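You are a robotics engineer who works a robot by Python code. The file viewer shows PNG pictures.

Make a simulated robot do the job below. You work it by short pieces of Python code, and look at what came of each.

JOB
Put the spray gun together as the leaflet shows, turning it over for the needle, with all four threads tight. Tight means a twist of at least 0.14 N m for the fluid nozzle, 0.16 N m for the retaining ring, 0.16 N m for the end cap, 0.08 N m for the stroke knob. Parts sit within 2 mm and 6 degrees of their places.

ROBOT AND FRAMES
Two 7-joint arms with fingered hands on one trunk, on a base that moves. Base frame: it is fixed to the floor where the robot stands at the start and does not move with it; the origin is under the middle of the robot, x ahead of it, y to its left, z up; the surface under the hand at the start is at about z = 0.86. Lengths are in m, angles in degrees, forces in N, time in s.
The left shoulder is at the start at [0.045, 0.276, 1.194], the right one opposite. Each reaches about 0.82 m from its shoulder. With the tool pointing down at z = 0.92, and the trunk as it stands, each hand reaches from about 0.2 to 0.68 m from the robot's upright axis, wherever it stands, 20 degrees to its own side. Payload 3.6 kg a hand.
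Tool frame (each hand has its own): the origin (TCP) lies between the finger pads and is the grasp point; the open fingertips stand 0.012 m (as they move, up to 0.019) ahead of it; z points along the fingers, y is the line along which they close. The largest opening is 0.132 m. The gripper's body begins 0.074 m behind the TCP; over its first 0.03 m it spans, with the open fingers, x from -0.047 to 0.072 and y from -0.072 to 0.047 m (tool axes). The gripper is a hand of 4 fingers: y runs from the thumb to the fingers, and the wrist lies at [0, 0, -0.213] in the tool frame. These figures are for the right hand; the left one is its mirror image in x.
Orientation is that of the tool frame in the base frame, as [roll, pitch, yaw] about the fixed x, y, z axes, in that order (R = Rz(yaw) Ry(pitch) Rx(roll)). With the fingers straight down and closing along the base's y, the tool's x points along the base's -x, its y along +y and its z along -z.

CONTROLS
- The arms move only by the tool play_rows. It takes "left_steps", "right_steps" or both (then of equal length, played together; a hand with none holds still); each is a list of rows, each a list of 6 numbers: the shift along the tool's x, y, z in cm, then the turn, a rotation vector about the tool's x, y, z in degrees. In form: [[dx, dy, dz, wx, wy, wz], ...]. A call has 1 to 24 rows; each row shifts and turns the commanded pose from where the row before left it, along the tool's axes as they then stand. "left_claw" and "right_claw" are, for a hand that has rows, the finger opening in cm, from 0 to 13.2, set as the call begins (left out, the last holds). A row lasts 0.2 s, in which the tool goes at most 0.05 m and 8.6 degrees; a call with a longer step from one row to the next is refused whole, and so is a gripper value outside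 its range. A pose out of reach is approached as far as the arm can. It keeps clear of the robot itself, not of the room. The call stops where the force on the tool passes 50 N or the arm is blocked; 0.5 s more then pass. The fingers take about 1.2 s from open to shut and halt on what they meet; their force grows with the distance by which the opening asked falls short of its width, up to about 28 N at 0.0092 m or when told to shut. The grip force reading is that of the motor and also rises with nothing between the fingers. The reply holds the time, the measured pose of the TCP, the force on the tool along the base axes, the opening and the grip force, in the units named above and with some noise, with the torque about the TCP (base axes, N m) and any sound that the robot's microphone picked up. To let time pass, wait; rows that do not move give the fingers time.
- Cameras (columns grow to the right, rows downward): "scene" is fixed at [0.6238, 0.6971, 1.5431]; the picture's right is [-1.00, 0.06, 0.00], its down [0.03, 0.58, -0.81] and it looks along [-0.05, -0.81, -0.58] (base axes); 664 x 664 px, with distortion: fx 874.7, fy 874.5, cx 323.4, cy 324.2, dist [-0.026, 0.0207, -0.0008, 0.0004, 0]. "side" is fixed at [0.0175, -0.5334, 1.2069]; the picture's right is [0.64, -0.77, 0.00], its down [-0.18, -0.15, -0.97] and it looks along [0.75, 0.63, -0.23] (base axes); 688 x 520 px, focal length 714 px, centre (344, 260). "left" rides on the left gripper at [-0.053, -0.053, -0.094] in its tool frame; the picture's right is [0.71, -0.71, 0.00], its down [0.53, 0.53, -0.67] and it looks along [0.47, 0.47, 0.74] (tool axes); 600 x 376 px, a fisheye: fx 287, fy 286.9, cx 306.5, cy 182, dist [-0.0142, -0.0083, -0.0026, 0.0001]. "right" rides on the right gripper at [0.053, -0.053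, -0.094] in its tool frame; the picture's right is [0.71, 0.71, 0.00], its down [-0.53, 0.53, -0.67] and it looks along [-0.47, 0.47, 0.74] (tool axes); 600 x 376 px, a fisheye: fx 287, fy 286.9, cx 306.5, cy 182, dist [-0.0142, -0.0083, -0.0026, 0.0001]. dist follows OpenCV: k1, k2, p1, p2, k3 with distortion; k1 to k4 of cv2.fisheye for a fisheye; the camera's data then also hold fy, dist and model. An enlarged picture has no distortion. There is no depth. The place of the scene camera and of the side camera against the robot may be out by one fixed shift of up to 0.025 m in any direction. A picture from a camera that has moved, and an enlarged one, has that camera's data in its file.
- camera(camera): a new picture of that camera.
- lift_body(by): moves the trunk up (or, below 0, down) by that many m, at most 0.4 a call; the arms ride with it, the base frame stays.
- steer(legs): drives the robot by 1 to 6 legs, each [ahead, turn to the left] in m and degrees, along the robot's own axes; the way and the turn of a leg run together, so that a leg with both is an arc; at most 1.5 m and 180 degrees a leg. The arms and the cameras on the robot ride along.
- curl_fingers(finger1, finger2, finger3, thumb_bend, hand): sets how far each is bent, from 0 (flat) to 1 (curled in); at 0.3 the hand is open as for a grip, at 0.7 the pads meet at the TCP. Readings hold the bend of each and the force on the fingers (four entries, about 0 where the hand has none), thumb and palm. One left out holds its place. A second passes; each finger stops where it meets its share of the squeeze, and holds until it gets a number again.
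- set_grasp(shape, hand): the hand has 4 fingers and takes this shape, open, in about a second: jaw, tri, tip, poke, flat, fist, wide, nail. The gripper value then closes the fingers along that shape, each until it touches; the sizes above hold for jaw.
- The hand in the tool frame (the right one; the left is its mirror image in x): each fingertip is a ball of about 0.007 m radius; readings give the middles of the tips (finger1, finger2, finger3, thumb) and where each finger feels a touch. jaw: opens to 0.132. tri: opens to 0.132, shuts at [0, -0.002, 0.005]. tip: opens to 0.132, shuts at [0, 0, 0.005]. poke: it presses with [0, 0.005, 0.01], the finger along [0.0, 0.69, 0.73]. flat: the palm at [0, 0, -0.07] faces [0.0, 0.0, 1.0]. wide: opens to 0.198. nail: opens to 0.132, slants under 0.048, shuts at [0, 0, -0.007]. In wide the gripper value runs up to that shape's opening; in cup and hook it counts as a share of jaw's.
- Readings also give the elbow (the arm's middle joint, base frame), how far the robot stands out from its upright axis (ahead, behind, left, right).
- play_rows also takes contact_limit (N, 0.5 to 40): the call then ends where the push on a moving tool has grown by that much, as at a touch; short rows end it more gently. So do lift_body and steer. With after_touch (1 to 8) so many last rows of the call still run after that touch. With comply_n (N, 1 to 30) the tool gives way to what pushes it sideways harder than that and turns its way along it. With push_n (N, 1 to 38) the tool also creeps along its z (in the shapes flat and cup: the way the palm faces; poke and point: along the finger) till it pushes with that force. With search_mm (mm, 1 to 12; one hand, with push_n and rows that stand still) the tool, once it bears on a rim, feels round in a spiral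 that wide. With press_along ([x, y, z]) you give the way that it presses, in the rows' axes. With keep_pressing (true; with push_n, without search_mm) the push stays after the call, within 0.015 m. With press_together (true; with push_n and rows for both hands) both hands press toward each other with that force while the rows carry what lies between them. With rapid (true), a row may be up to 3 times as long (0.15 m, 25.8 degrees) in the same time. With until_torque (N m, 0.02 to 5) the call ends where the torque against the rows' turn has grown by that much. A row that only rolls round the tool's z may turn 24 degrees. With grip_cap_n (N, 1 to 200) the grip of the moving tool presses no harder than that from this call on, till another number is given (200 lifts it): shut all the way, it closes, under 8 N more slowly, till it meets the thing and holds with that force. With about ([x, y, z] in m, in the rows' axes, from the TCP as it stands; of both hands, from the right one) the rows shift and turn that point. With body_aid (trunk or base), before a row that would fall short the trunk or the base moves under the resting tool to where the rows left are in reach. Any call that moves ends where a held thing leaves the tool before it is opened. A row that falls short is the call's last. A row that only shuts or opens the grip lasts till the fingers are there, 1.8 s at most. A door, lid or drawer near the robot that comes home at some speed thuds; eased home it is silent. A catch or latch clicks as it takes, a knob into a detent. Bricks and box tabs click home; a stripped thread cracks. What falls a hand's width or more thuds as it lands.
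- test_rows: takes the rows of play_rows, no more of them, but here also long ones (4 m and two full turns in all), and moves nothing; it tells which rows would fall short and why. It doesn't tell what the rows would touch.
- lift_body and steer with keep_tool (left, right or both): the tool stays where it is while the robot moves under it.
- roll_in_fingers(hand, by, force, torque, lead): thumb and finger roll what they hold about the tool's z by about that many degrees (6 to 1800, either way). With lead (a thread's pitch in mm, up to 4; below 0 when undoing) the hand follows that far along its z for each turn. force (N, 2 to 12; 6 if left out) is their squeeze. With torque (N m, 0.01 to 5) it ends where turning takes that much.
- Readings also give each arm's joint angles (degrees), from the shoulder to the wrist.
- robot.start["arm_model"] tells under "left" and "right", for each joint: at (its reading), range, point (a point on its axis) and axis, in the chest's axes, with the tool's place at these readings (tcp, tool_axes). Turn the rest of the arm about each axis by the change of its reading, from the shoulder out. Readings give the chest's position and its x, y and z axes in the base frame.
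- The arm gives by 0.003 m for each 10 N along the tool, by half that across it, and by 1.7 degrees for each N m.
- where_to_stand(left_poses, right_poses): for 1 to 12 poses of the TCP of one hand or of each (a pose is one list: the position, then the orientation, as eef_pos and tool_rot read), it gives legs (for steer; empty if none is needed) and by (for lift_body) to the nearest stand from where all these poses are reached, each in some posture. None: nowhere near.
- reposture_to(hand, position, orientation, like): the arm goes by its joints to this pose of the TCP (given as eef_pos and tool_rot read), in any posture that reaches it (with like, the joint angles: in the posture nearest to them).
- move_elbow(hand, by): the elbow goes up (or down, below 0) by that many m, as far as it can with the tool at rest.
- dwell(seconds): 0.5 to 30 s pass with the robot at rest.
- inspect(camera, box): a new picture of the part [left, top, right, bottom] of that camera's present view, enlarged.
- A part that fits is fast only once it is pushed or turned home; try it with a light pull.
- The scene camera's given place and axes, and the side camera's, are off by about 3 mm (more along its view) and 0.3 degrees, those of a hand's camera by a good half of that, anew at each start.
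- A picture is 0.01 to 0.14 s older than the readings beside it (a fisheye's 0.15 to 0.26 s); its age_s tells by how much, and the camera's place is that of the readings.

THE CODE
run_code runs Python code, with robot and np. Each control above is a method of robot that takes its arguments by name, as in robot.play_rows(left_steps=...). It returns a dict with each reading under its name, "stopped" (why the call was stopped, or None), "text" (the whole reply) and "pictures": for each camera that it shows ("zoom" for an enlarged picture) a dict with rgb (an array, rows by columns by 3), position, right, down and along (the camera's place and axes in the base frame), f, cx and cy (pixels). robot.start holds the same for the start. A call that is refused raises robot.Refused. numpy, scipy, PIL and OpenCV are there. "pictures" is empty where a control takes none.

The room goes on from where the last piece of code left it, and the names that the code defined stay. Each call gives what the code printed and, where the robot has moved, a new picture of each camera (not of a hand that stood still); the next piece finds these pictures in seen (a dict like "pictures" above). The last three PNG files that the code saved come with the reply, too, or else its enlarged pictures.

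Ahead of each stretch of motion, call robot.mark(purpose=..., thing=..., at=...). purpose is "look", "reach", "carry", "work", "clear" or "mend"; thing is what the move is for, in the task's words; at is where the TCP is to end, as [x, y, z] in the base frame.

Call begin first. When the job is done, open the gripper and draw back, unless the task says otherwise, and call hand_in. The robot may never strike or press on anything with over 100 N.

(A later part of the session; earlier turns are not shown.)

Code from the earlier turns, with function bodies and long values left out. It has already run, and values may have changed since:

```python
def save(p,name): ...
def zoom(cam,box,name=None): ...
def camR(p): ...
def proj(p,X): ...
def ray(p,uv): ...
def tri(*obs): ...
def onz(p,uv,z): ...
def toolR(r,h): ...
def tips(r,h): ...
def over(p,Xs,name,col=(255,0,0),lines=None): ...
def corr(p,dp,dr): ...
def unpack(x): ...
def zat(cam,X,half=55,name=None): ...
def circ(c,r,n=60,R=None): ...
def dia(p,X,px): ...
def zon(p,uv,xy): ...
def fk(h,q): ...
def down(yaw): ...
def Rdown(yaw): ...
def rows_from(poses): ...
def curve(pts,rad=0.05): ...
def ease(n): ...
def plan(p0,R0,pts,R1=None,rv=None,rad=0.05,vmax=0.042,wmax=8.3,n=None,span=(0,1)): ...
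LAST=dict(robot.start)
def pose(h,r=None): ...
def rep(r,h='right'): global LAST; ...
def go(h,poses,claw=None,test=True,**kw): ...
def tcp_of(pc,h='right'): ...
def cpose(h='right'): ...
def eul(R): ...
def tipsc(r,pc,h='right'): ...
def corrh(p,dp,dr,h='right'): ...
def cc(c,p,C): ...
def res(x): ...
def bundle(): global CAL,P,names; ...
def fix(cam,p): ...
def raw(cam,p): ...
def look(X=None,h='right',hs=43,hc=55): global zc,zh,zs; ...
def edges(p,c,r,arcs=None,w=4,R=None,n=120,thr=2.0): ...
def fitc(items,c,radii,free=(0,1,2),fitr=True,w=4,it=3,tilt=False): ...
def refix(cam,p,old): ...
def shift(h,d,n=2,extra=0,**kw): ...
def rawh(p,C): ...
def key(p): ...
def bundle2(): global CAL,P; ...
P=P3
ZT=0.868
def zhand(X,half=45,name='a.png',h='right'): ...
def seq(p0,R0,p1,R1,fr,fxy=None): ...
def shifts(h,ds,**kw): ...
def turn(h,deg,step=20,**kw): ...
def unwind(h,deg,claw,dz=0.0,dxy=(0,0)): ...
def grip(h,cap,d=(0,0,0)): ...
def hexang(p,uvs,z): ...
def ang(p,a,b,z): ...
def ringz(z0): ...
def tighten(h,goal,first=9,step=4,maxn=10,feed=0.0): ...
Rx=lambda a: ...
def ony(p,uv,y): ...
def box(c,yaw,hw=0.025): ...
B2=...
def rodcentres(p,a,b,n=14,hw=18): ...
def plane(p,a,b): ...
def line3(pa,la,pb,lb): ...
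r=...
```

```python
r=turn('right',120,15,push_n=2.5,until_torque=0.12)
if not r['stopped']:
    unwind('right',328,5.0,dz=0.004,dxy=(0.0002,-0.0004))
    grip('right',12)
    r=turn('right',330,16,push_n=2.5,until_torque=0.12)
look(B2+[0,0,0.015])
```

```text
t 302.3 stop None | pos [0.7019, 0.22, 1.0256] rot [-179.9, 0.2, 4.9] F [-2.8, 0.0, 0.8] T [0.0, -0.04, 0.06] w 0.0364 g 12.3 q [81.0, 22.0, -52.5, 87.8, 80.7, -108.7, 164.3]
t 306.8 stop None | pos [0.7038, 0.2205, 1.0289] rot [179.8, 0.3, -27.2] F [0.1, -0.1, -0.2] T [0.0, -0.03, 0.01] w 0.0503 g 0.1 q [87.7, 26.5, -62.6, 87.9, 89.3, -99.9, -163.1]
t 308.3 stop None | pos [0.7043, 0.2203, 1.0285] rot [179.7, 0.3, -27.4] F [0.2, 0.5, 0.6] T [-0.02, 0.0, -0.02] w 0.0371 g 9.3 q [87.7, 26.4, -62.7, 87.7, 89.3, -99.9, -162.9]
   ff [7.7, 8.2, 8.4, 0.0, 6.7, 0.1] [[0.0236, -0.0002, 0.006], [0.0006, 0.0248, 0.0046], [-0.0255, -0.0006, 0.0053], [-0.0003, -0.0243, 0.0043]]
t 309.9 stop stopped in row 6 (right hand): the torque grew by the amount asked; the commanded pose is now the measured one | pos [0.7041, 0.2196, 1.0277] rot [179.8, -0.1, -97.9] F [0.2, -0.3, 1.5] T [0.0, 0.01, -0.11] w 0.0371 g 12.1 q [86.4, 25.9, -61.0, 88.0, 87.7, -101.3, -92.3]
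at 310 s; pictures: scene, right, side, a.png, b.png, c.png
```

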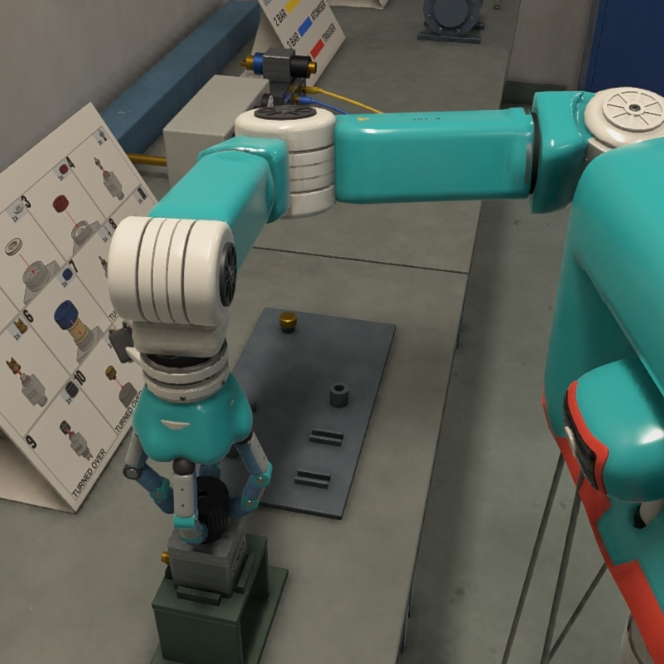

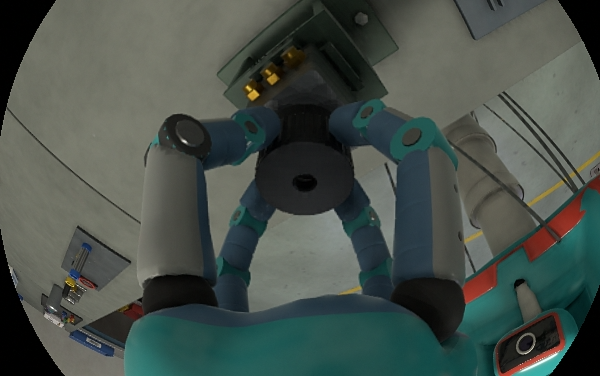

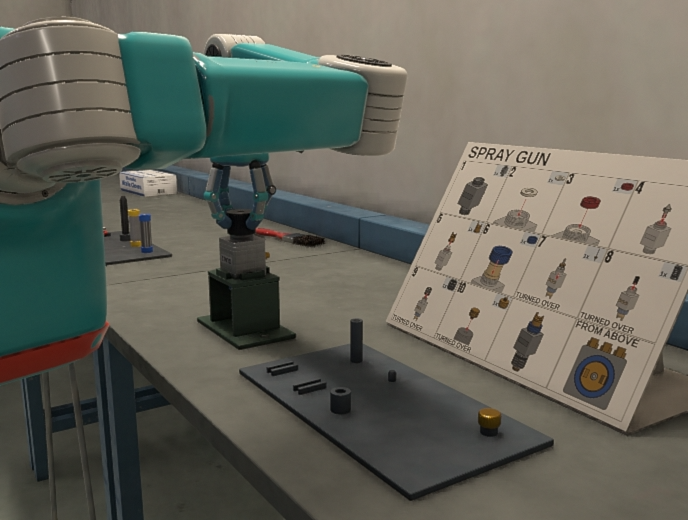

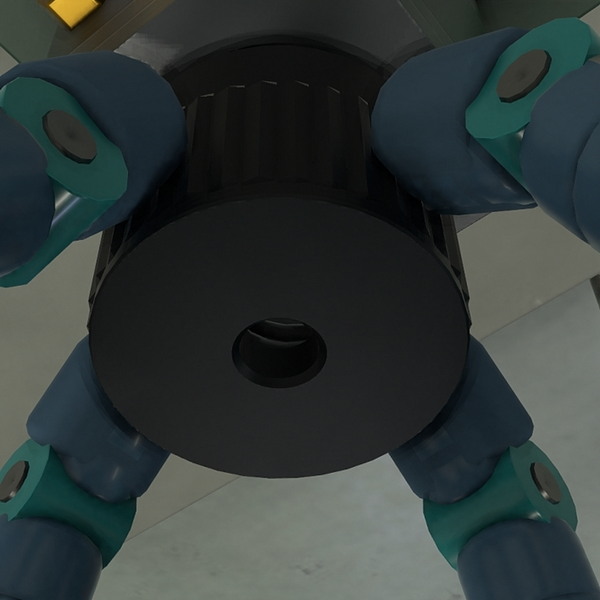

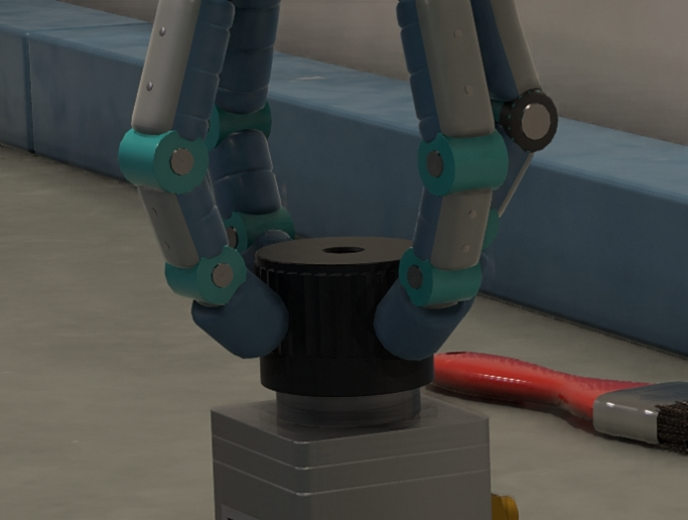

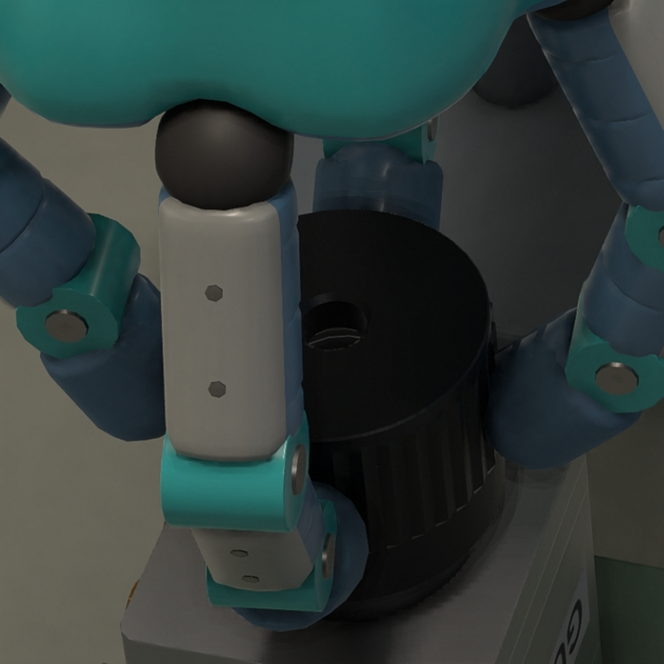

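```python
r=tighten('right',0.21,first=9,step=3,maxn=8)
look(B2+[0,0,0.015])
```

```text
t 311.1 stop None | pos [0.7037, 0.2194, 1.0276] rot [179.7, 0.0, -106.5] F [0.1, -0.1, 2.3] T [0.01, 0.01, 0.21] w 0.0369 g 12.0 q [86.2, 25.9, -60.7, 88.1, 87.6, -101.5, -83.6]
at 311 s; pictures: scene, right, side, a.png, b.png, c.png
```

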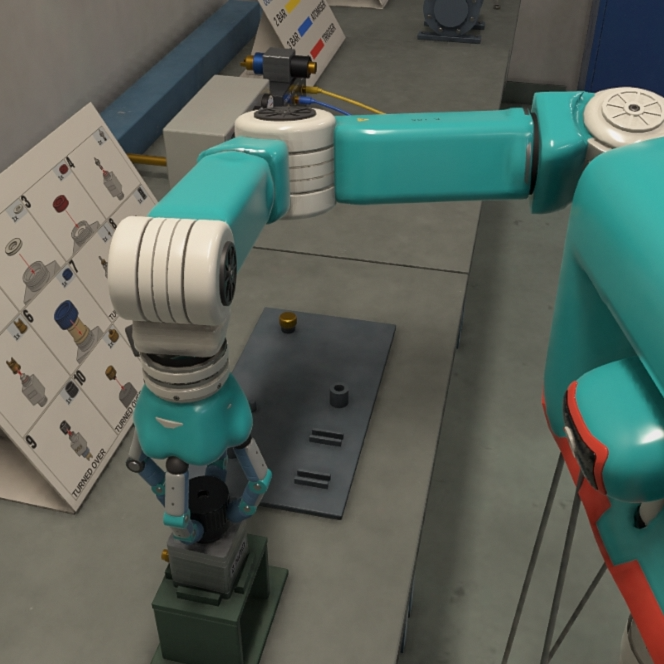

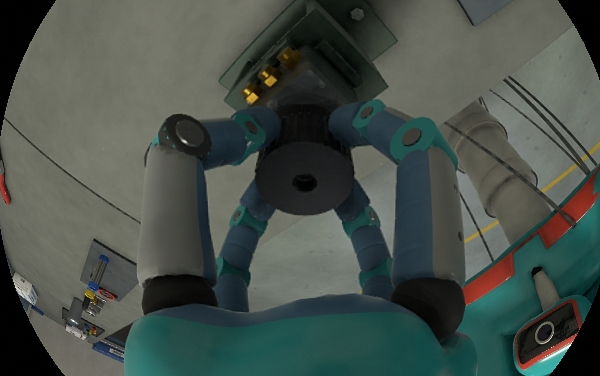

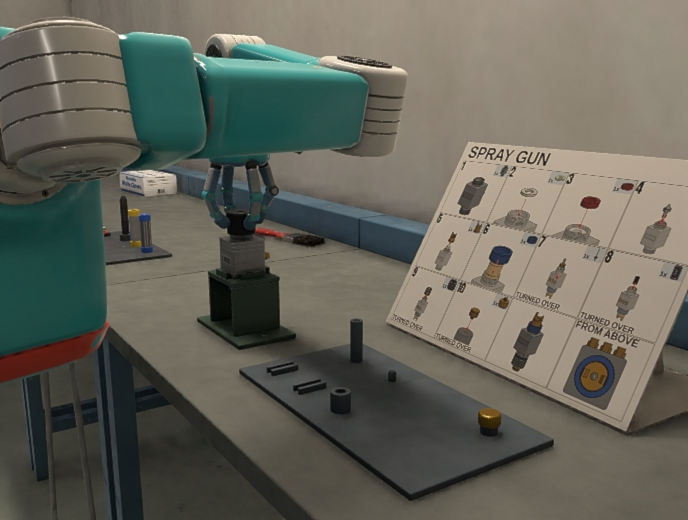

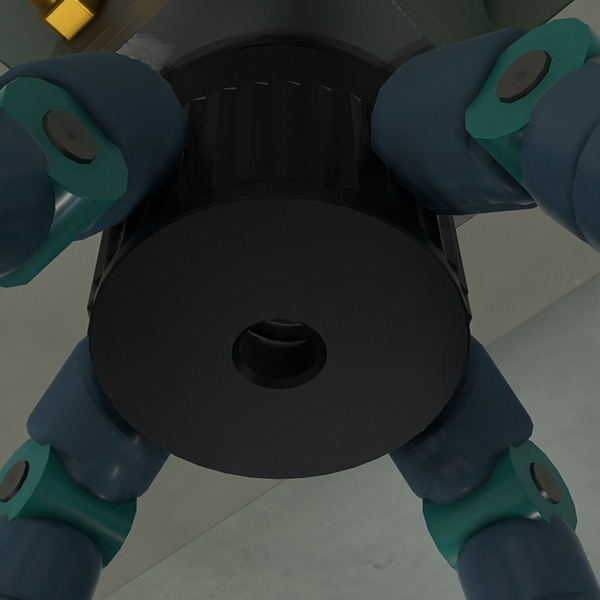

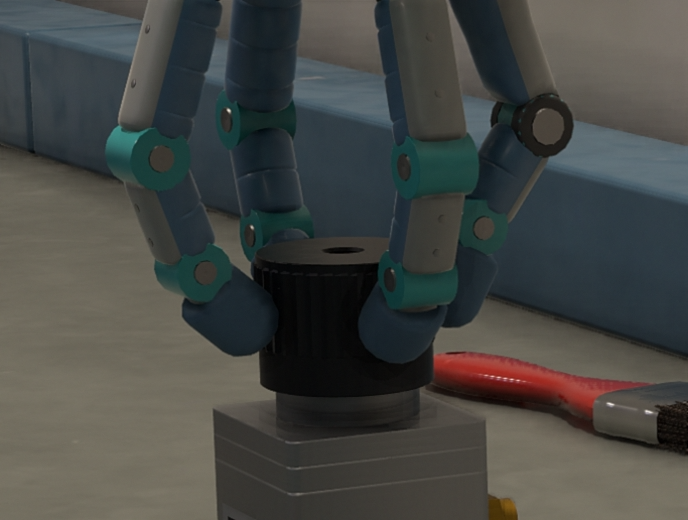

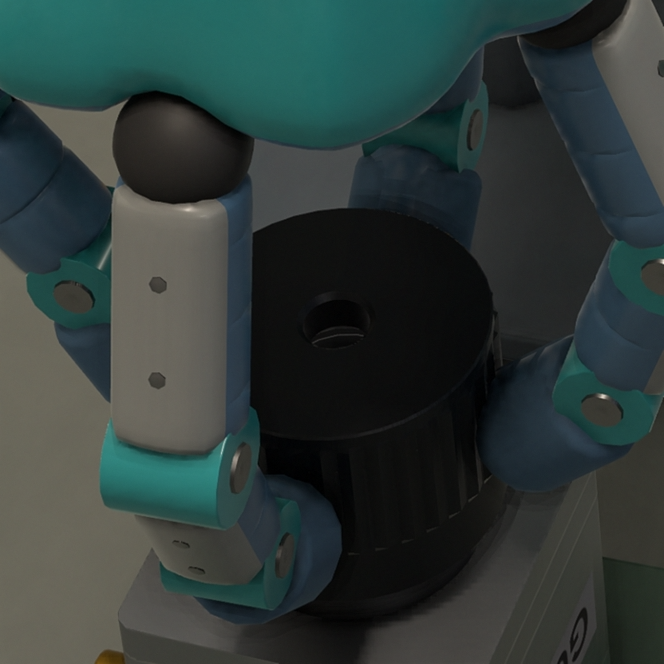

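```python
r=tighten('right',0.21,first=1.5,step=1.5,maxn=2)
print(r['text'].split('clock')[0])
```

```text
t 311.8 stop None | pos [0.7037, 0.2195, 1.0275] rot [179.6, -0.2, -107.9] F [-1.4, -2.9, 2.9] T [-0.05, 0.01, 0.22] w 0.0373 g 12.0 q [86.2, 25.7, -60.7, 87.9, 87.6, -101.5, -82.5]

at 312 s; pictures: scene, side
```

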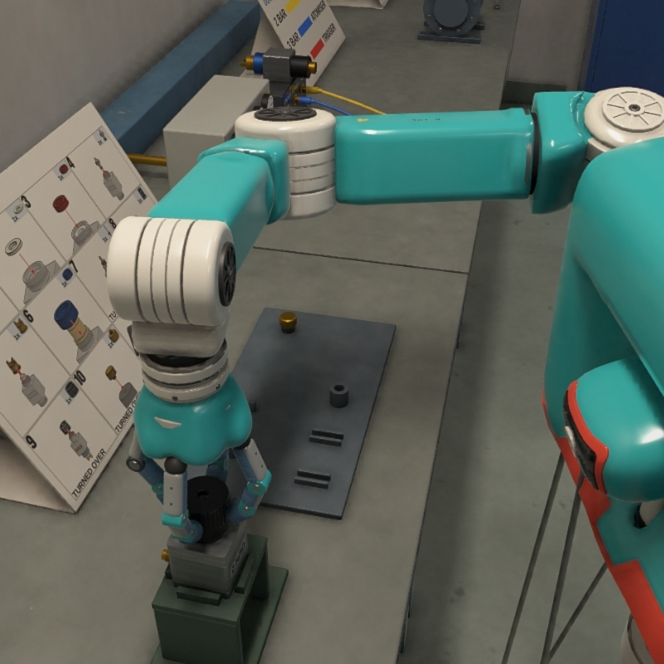

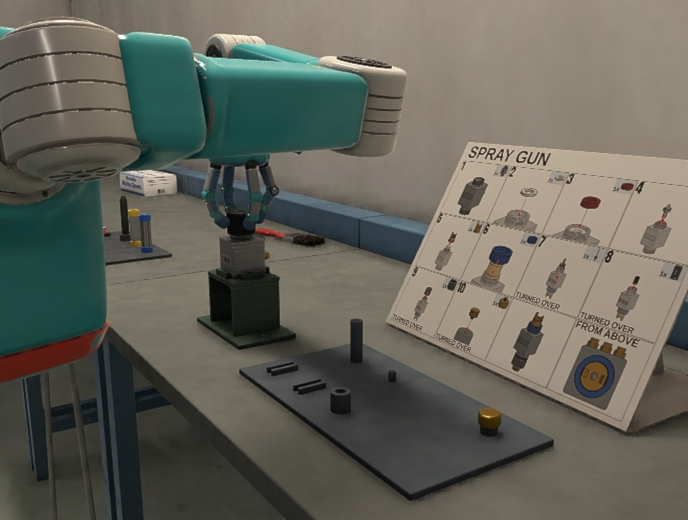

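```python
Ts=[]
for i in range(5):
    q=robot.camera(camera='side')
    if 'right_wrist_torque' in q: Ts.append(q['right_wrist_torque'][2])
print(Ts, list(q.keys())[:8])
K=np.array(P['knobtop'])
ks=zat('side',K-[0,0,0.008],30,'a.png'); kc=zat('scene',K-[0,0,0.008],30,'b.png')
```

```text
[] ['stopped', 'text', 'taken', 'pictures']
at 312 s; pictures: a.png, b.png
```

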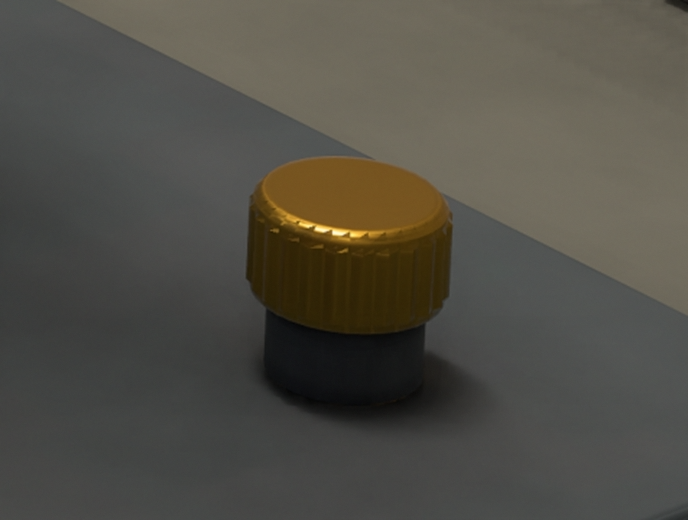

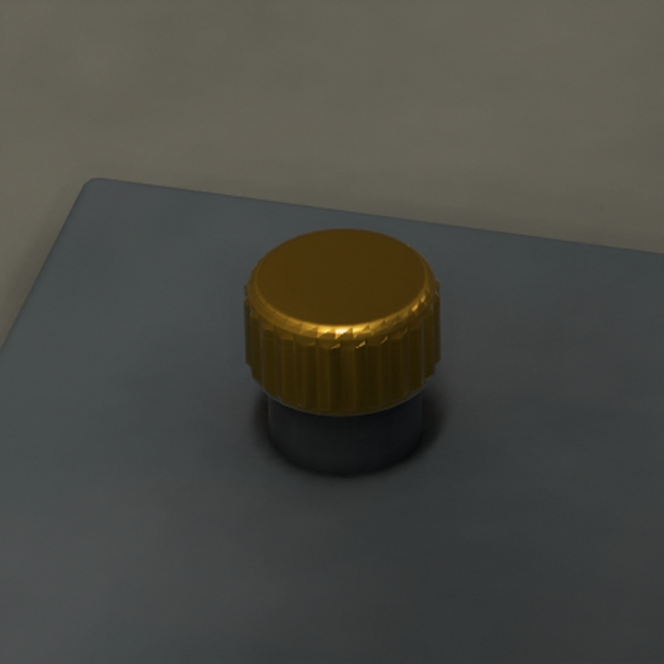

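```python
r=tighten('right',0.2,first=2,step=2,maxn=1)
ck,rk=fitc([(ks,0,0,[(200,340)]),(kc,0,0,[(200,340)]),(ks,1,-0.0115,[(25,155)]),(kc,1,-0.0115,[(30,150)])],K,[0.0100,0.0106],w=8)
over(ks,None,'a.png',lines=[circ(ck,rk[0]),circ(ck-[0,0,0.0115],rk[1]),circ([ck[0],ck[1],ZT],0.009)])
over(kc,None,'b.png',lines=[circ(ck,rk[0]),circ(ck-[0,0,0.0115],rk[1]),circ([ck[0],ck[1],ZT],0.009)])
```

```text
t 312.6 stop None | pos [0.7037, 0.2194, 1.0275] rot [179.8, -0.2, -110.0] F [-1.7, -1.1, 2.9] T [0.01, 0.05, 0.27] w 0.0372 g 11.3 q [86.1, 25.8, -60.7, 88.1, 87.5, -101.6, -80.2]
fit [ 626.79 -221.13  889.87] dia [20.66 22.43] n [33, 39, 29, 31] med 0.25
at 313 s; pictures: scene, side, a.png, b.png
```

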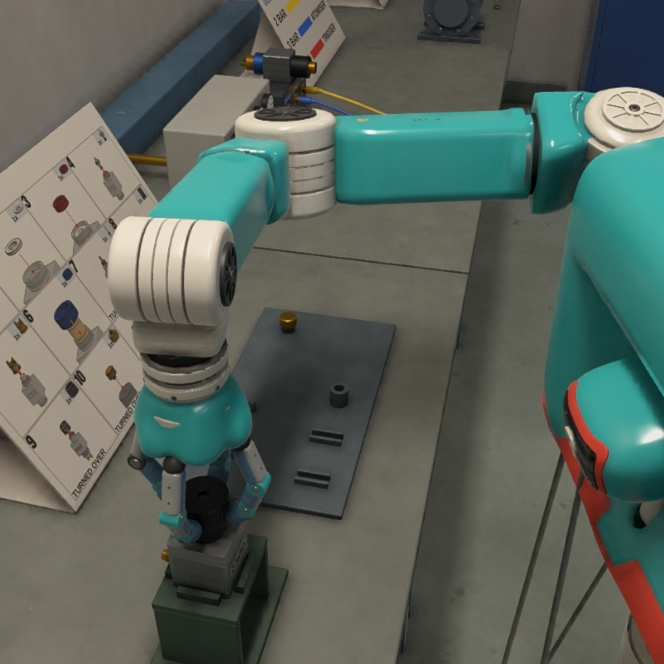

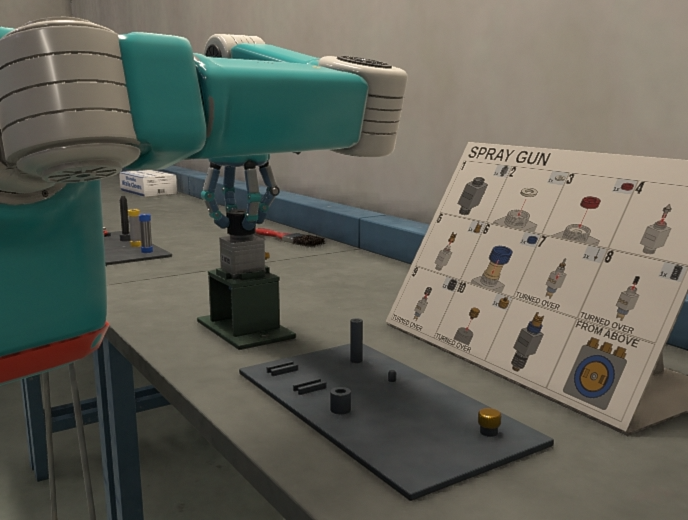

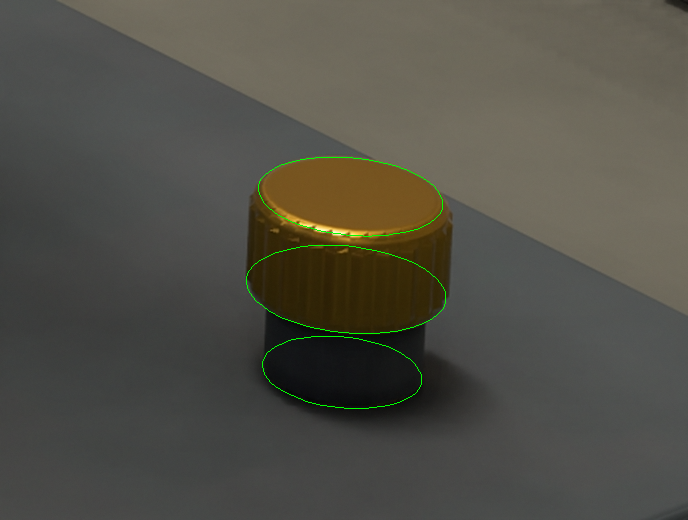

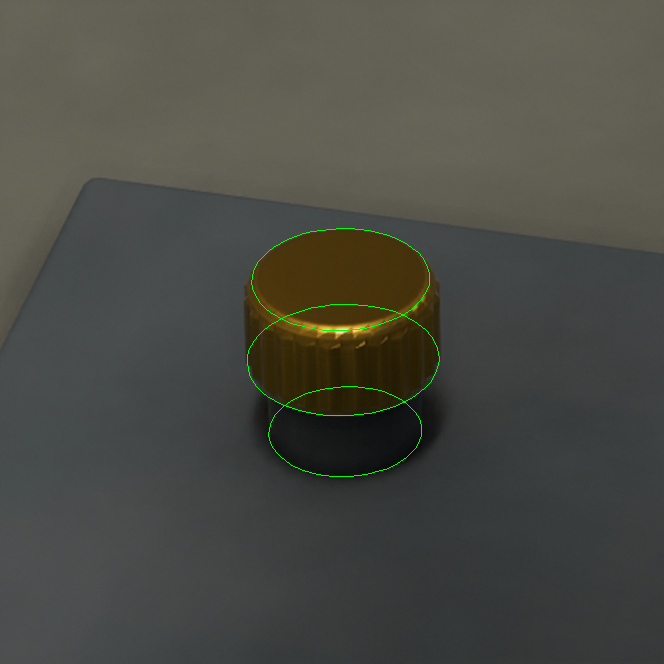

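```python
K=np.array([0.6268,-0.2212,0.8897])
p,R=pose('right')
robot.mark(purpose='clear',thing='end cap',at=[0.7037,0.2194,1.06])
rep(robot.play_rows(right_steps=[[0]*6]*2,right_claw=5.2),'right')
p,R=pose('right')
tgt=K+[-0.0005,-0.0003,0.030]
robot.mark(purpose='reach',thing='stroke knob',at=list(map(float,tgt)))
poses=plan(p,R,[p+[0,0,0.065],[0.640,-0.16,1.03],tgt+[0,0,0.05],tgt],R1=Rdown(75),rad=0.035,span=(0.15,0.85))
for q_,_ in poses: print(np.round(q_,3),end=' ')
r=go('right',poses)
zh=fix('right',zoom('right',[235,60,385,190],'a.png')); ks=zat('side',K+[0,0,0.012],70,'b.png'); kc=zat('scene',K+[0,0,0.012],50,'c.png')
p,R=cpose('right'); print(p,eul(R))
```

```text
t 314.1 stop None | pos [0.7034, 0.2196, 1.0257] rot [179.8, -0.3, -110.4] F [-0.3, 0.0, -0.1] T [-0.01, -0.03, 0.0] w 0.0506 g 0.1 q [86.1, 25.7, -60.8, 88.0, 87.4, -101.5, -79.8]
[0.703 0.22  1.026] [0.703 0.22  1.041] [0.703 0.217 1.073] [0.697 0.182 1.085] [0.69  0.142 1.078] [0.684 0.102 1.072] [0.677 0.063 1.066] [0.671 0.023 1.059] [ 0.664 -0.017  1.053] [ 0.657 -0.057  1.047] [ 0.651 -0.096  1.04 ] [ 0.644 -0.136  1.033] [ 0.637 -0.172  1.017] [ 0.631 -0.201  0.989] [ 0.627 -0.221  0.954] [ 0.626 -0.222  0.929] [ 0.626 -0.222  0.92 ] t 317.7 stop None | pos [0.6265, -0.2222, 0.9185] rot [179.9, 0.2, -104.8] F [-0.3, -0.4, 0.7] T [-0.03, 0.0, 0.02] w 0.0506 g 0.1 q [46.0, 97.6, -59.9, 115.6, 92.5, -70.4, -132.8]
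[ 0.6262 -0.2219  0.9196] [ 179.9288    0.2545 -104.7217]
at 318 s; pictures: scene, right, side, a.png, b.png, c.png
```

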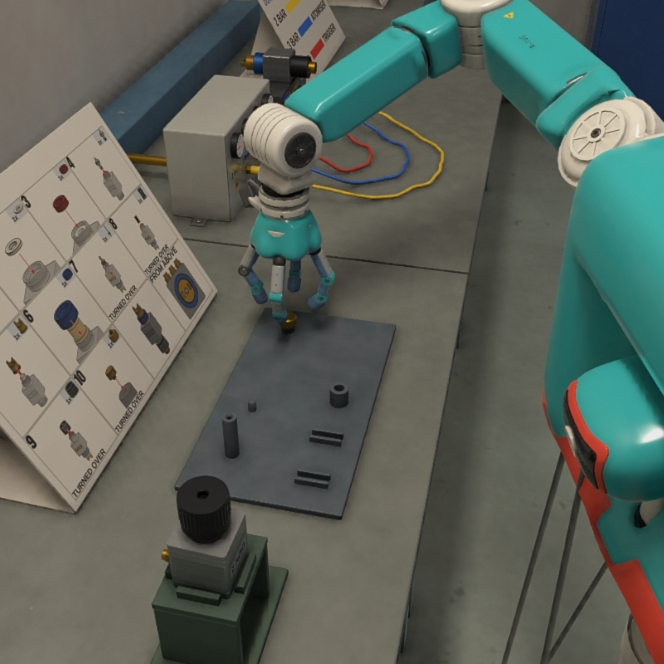

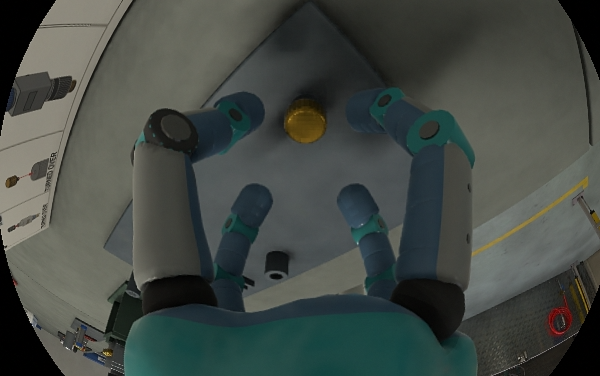

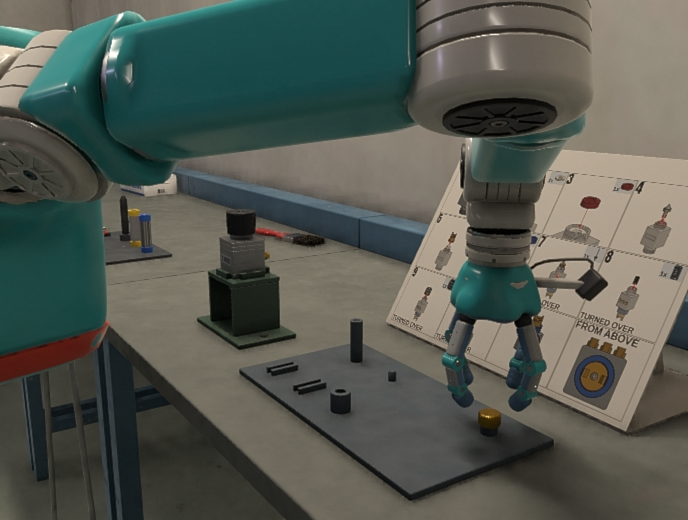

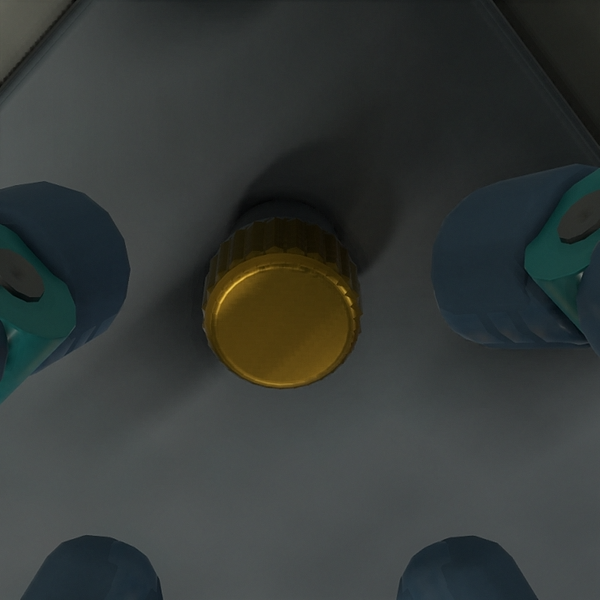

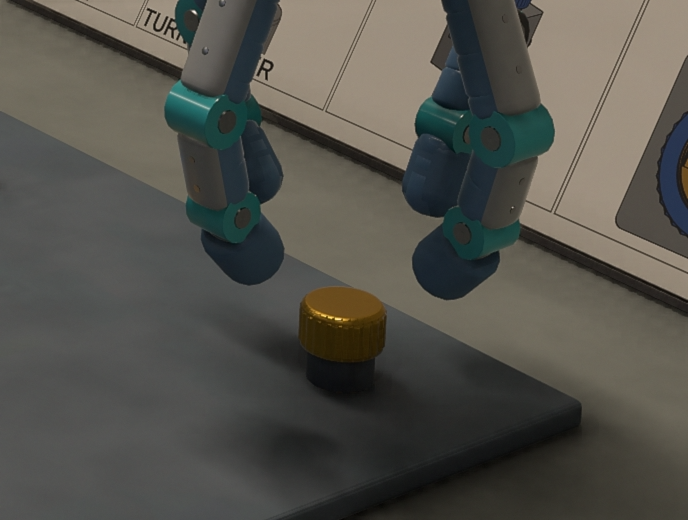

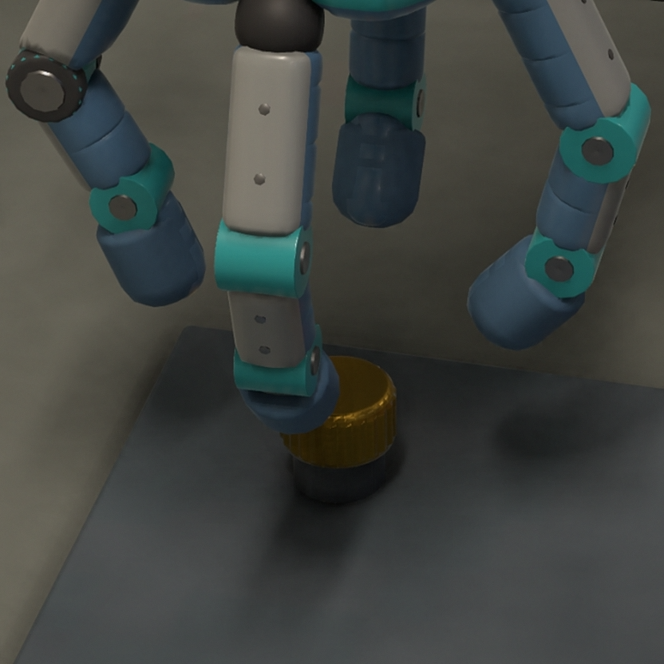

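```python
c1,r1=fitc([(zh,0,0,[(10,170)])],K,[0.01033],free=(0,1),fitr=False,w=8)
c2,r2=fitc([(zh,0,0,[(0,180)]),(ks,0,0,[(200,340)])],K,[0.01033],w=8)
print('tool',R.T@(c1-p),R.T@(c2-p))
over(zh,None,'a.png',lines=[circ(c1,r1[0])])
C0=np.array([0.7035,0.2204,1.0355])
zs=zat('side',C0-[0,0,0.012],35,'b.png'); zc=zat('scene',C0-[0,0,0.005],45,'c.png')
```

```text
fit [ 627.33 -223.25  889.7 ] dia [20.66] n [35] med 0.33 
fit [ 626.69 -221.36  890.24] dia [19.62] n [9, 33] med 0.14 
tool [ 0.0011 -0.0015  0.0299] [-0.0005 -0.0004  0.0294]
at 318 s; pictures: a.png, b.png, c.png
```

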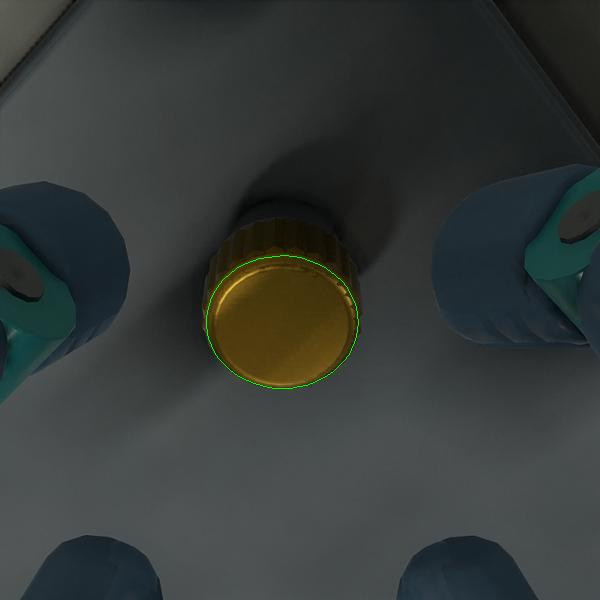

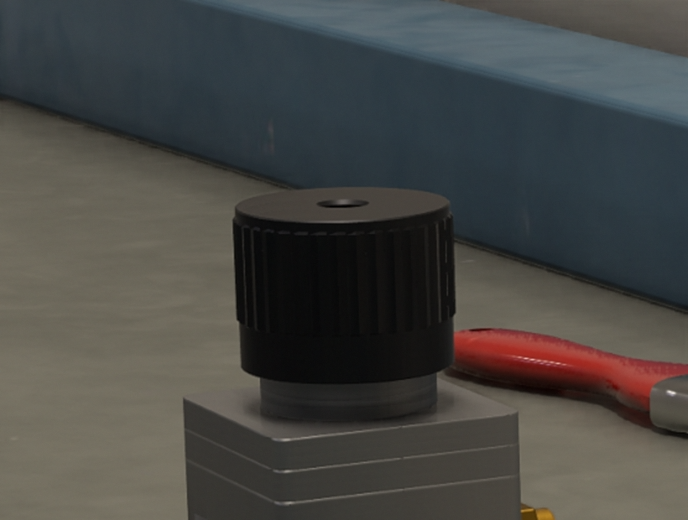

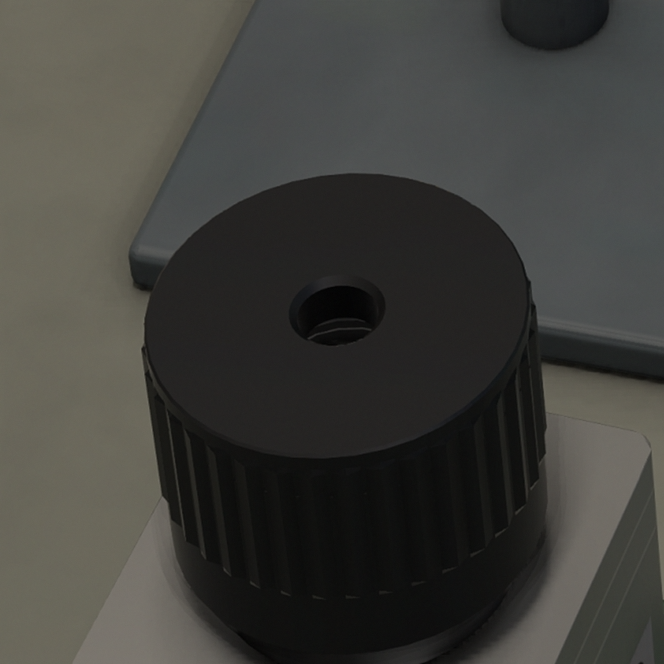

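```python
tips=np.array(LAST['right_fingertips']); print(tips)
W=p+tips@R.T
def ball(pic,X,r=0.007):
    a=np.array(pic['right']); b=np.array(pic['down']); t=np.linspace(0,2*np.pi,40)
    return X+r*(np.outer(np.cos(t),a)+np.outer(np.sin(t),b))
over(ks,None,'a.png',lines=[ball(ks,w) for w in W]+[circ(K,0.0103)])
over(kc,None,'b.png',lines=[ball(kc,w) for w in W]+[circ(K,0.0103)])
CT,rt=fitc([(zs,0,0,[(185,355)]),(zc,0,0,[(180,350),(30,150)]),(zc,1,0,[(0,359)])],C0,[0.0198,0.005],w=7)
over(zc,None,'c.png',lines=[circ(CT,rt[0]),circ(CT,rt[1])])
```

```text
[[ 0.033   0.      0.0054]
 [ 0.0011  0.033   0.0051]
 [-0.0332 -0.0001  0.0047]
 [ 0.0001 -0.0321  0.0056]]
fit [ 703.12  221.24 1035.35] dia [39.95 10.13] n [38, 75, 109] med 0.24
at 318 s; pictures: a.png, b.png, c.png
```

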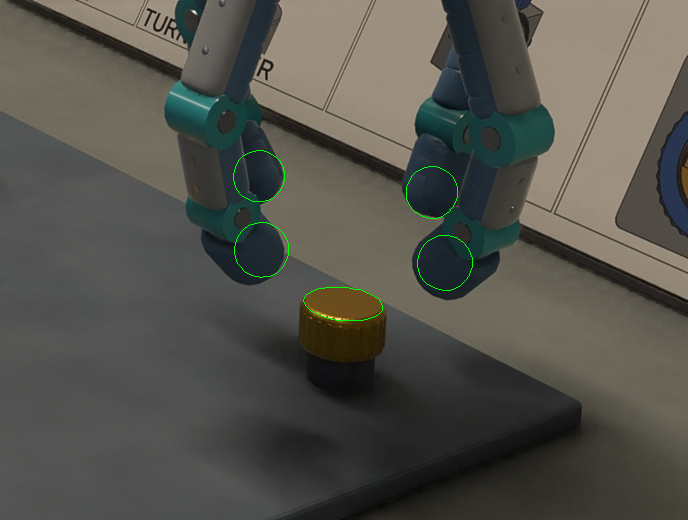

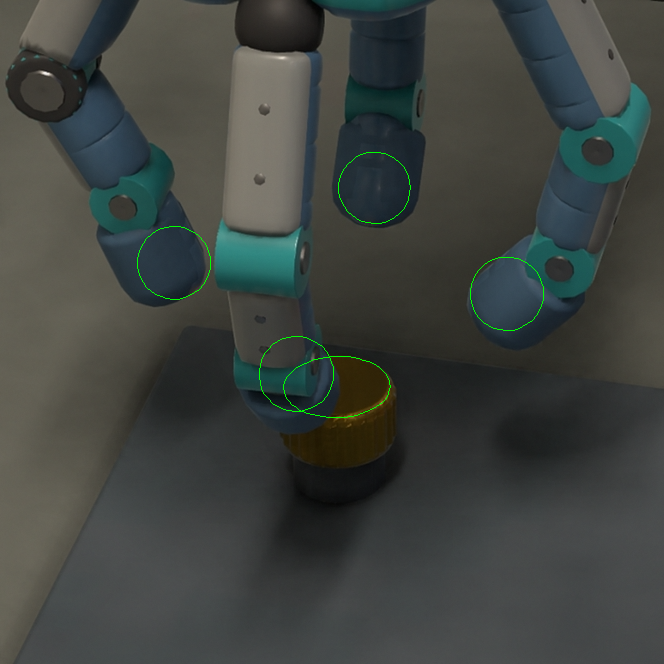

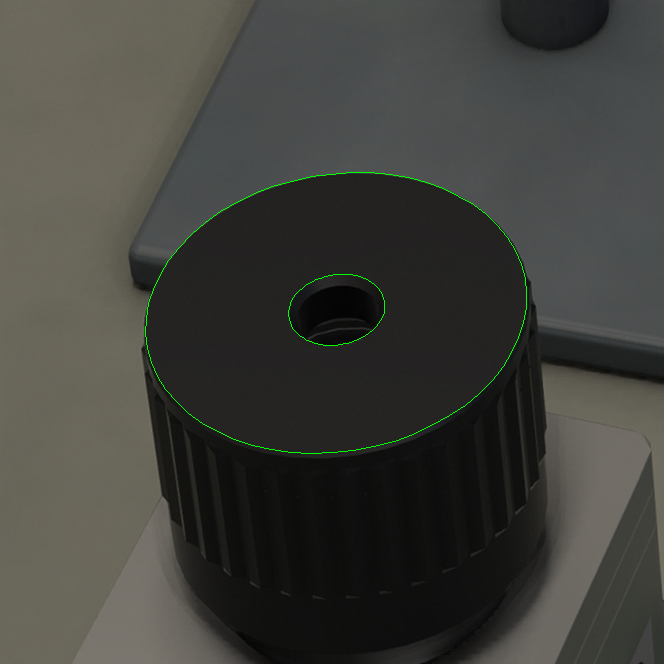

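```python
robot.mark(purpose='reach',thing='stroke knob',at=[0.6265,-0.2222,0.8893])
r=shifts('right',[[0.0001,-0.0002,-0.008],[0.0001,-0.0002,-0.010],[0,0,-0.007],[0,0,-0.0042]],right_claw=3.4)
zh=fix('right',zoom('right',[235,105,385,235],'a.png')); ks=zat('side',K,45,'b.png'); kc=zat('scene',K,40,'c.png')
```

```text
t 319.0 stop None | pos [0.626, -0.2223, 0.892] rot [-180.0, 0.2, -104.7] F [-0.2, 0.2, 0.3] T [0.0, -0.01, 0.03] w 0.0322 g 0.2 q [43.6, 95.0, -61.3, 114.4, 89.0, -67.6, -132.0]
at 319 s; pictures: scene, right, side, a.png, b.png, c.png
```

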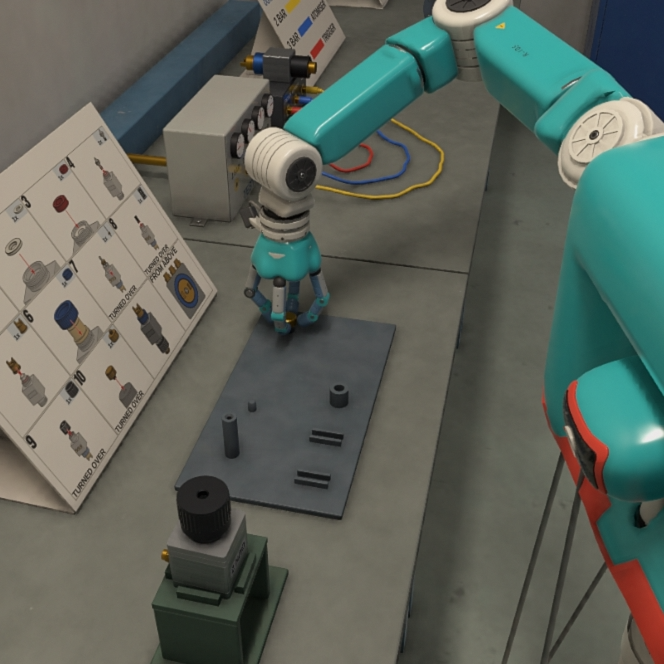

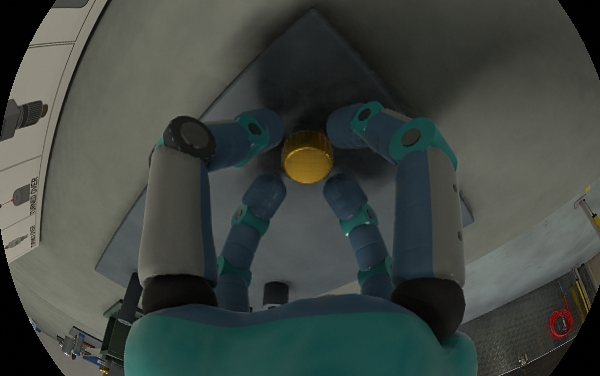

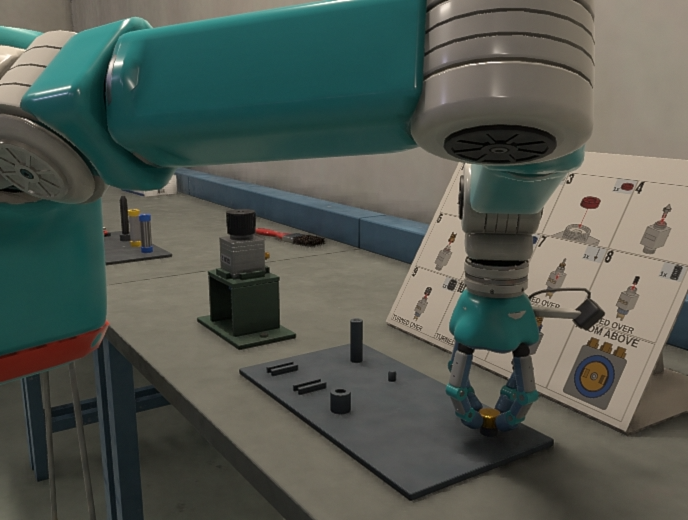

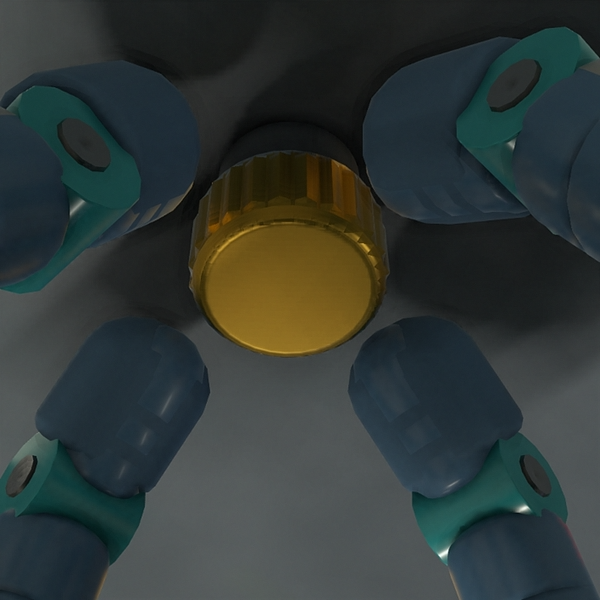

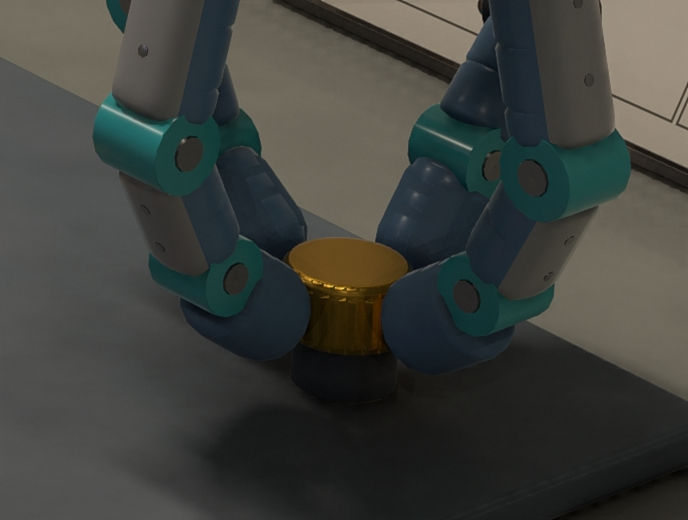

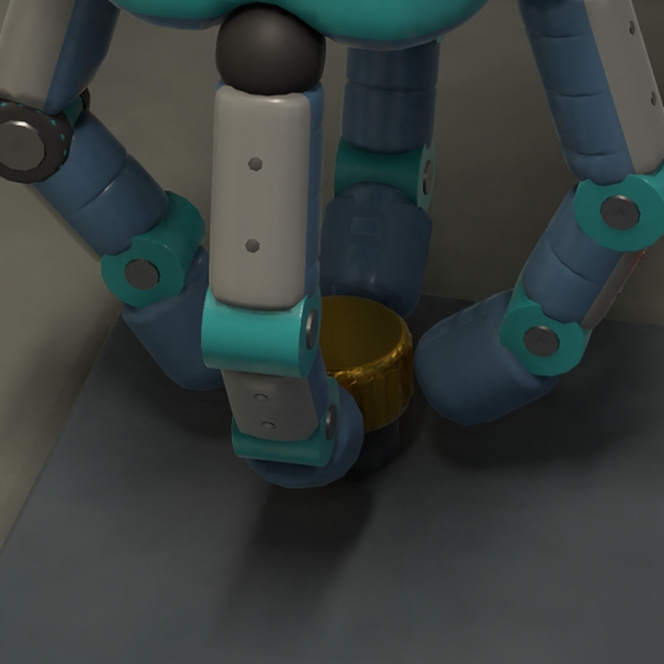

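```python
r=grip('right',8,(0.0005,0.0004,0.0015))
zh=fix('right',zoom('right',[235,105,385,235],'a.png')); ks=zat('side',K,45,'b.png'); kc=zat('scene',K,40,'c.png')
```

```text
t 319.6 stop None | pos [0.6268, -0.2218, 0.888] rot [-180.0, 0.2, -104.7] F [0.2, -0.4, 0.6] T [0.01, 0.0, 0.04] w 0.0185 g 0.0 q [43.4, 94.8, -61.4, 114.2, 88.8, -67.5, -132.0]
   ff [0.2, 0.5, 0.3, 0.0, 0.7, 0.0] [[0.017, 0.0003, 0.0061], [0.0006, 0.0175, 0.0053], [-0.0179, -0.0004, 0.0057], [-0.0003, -0.0158, 0.0063]]
at 320 s; pictures: scene, right, side, a.png, b.png, c.png
```

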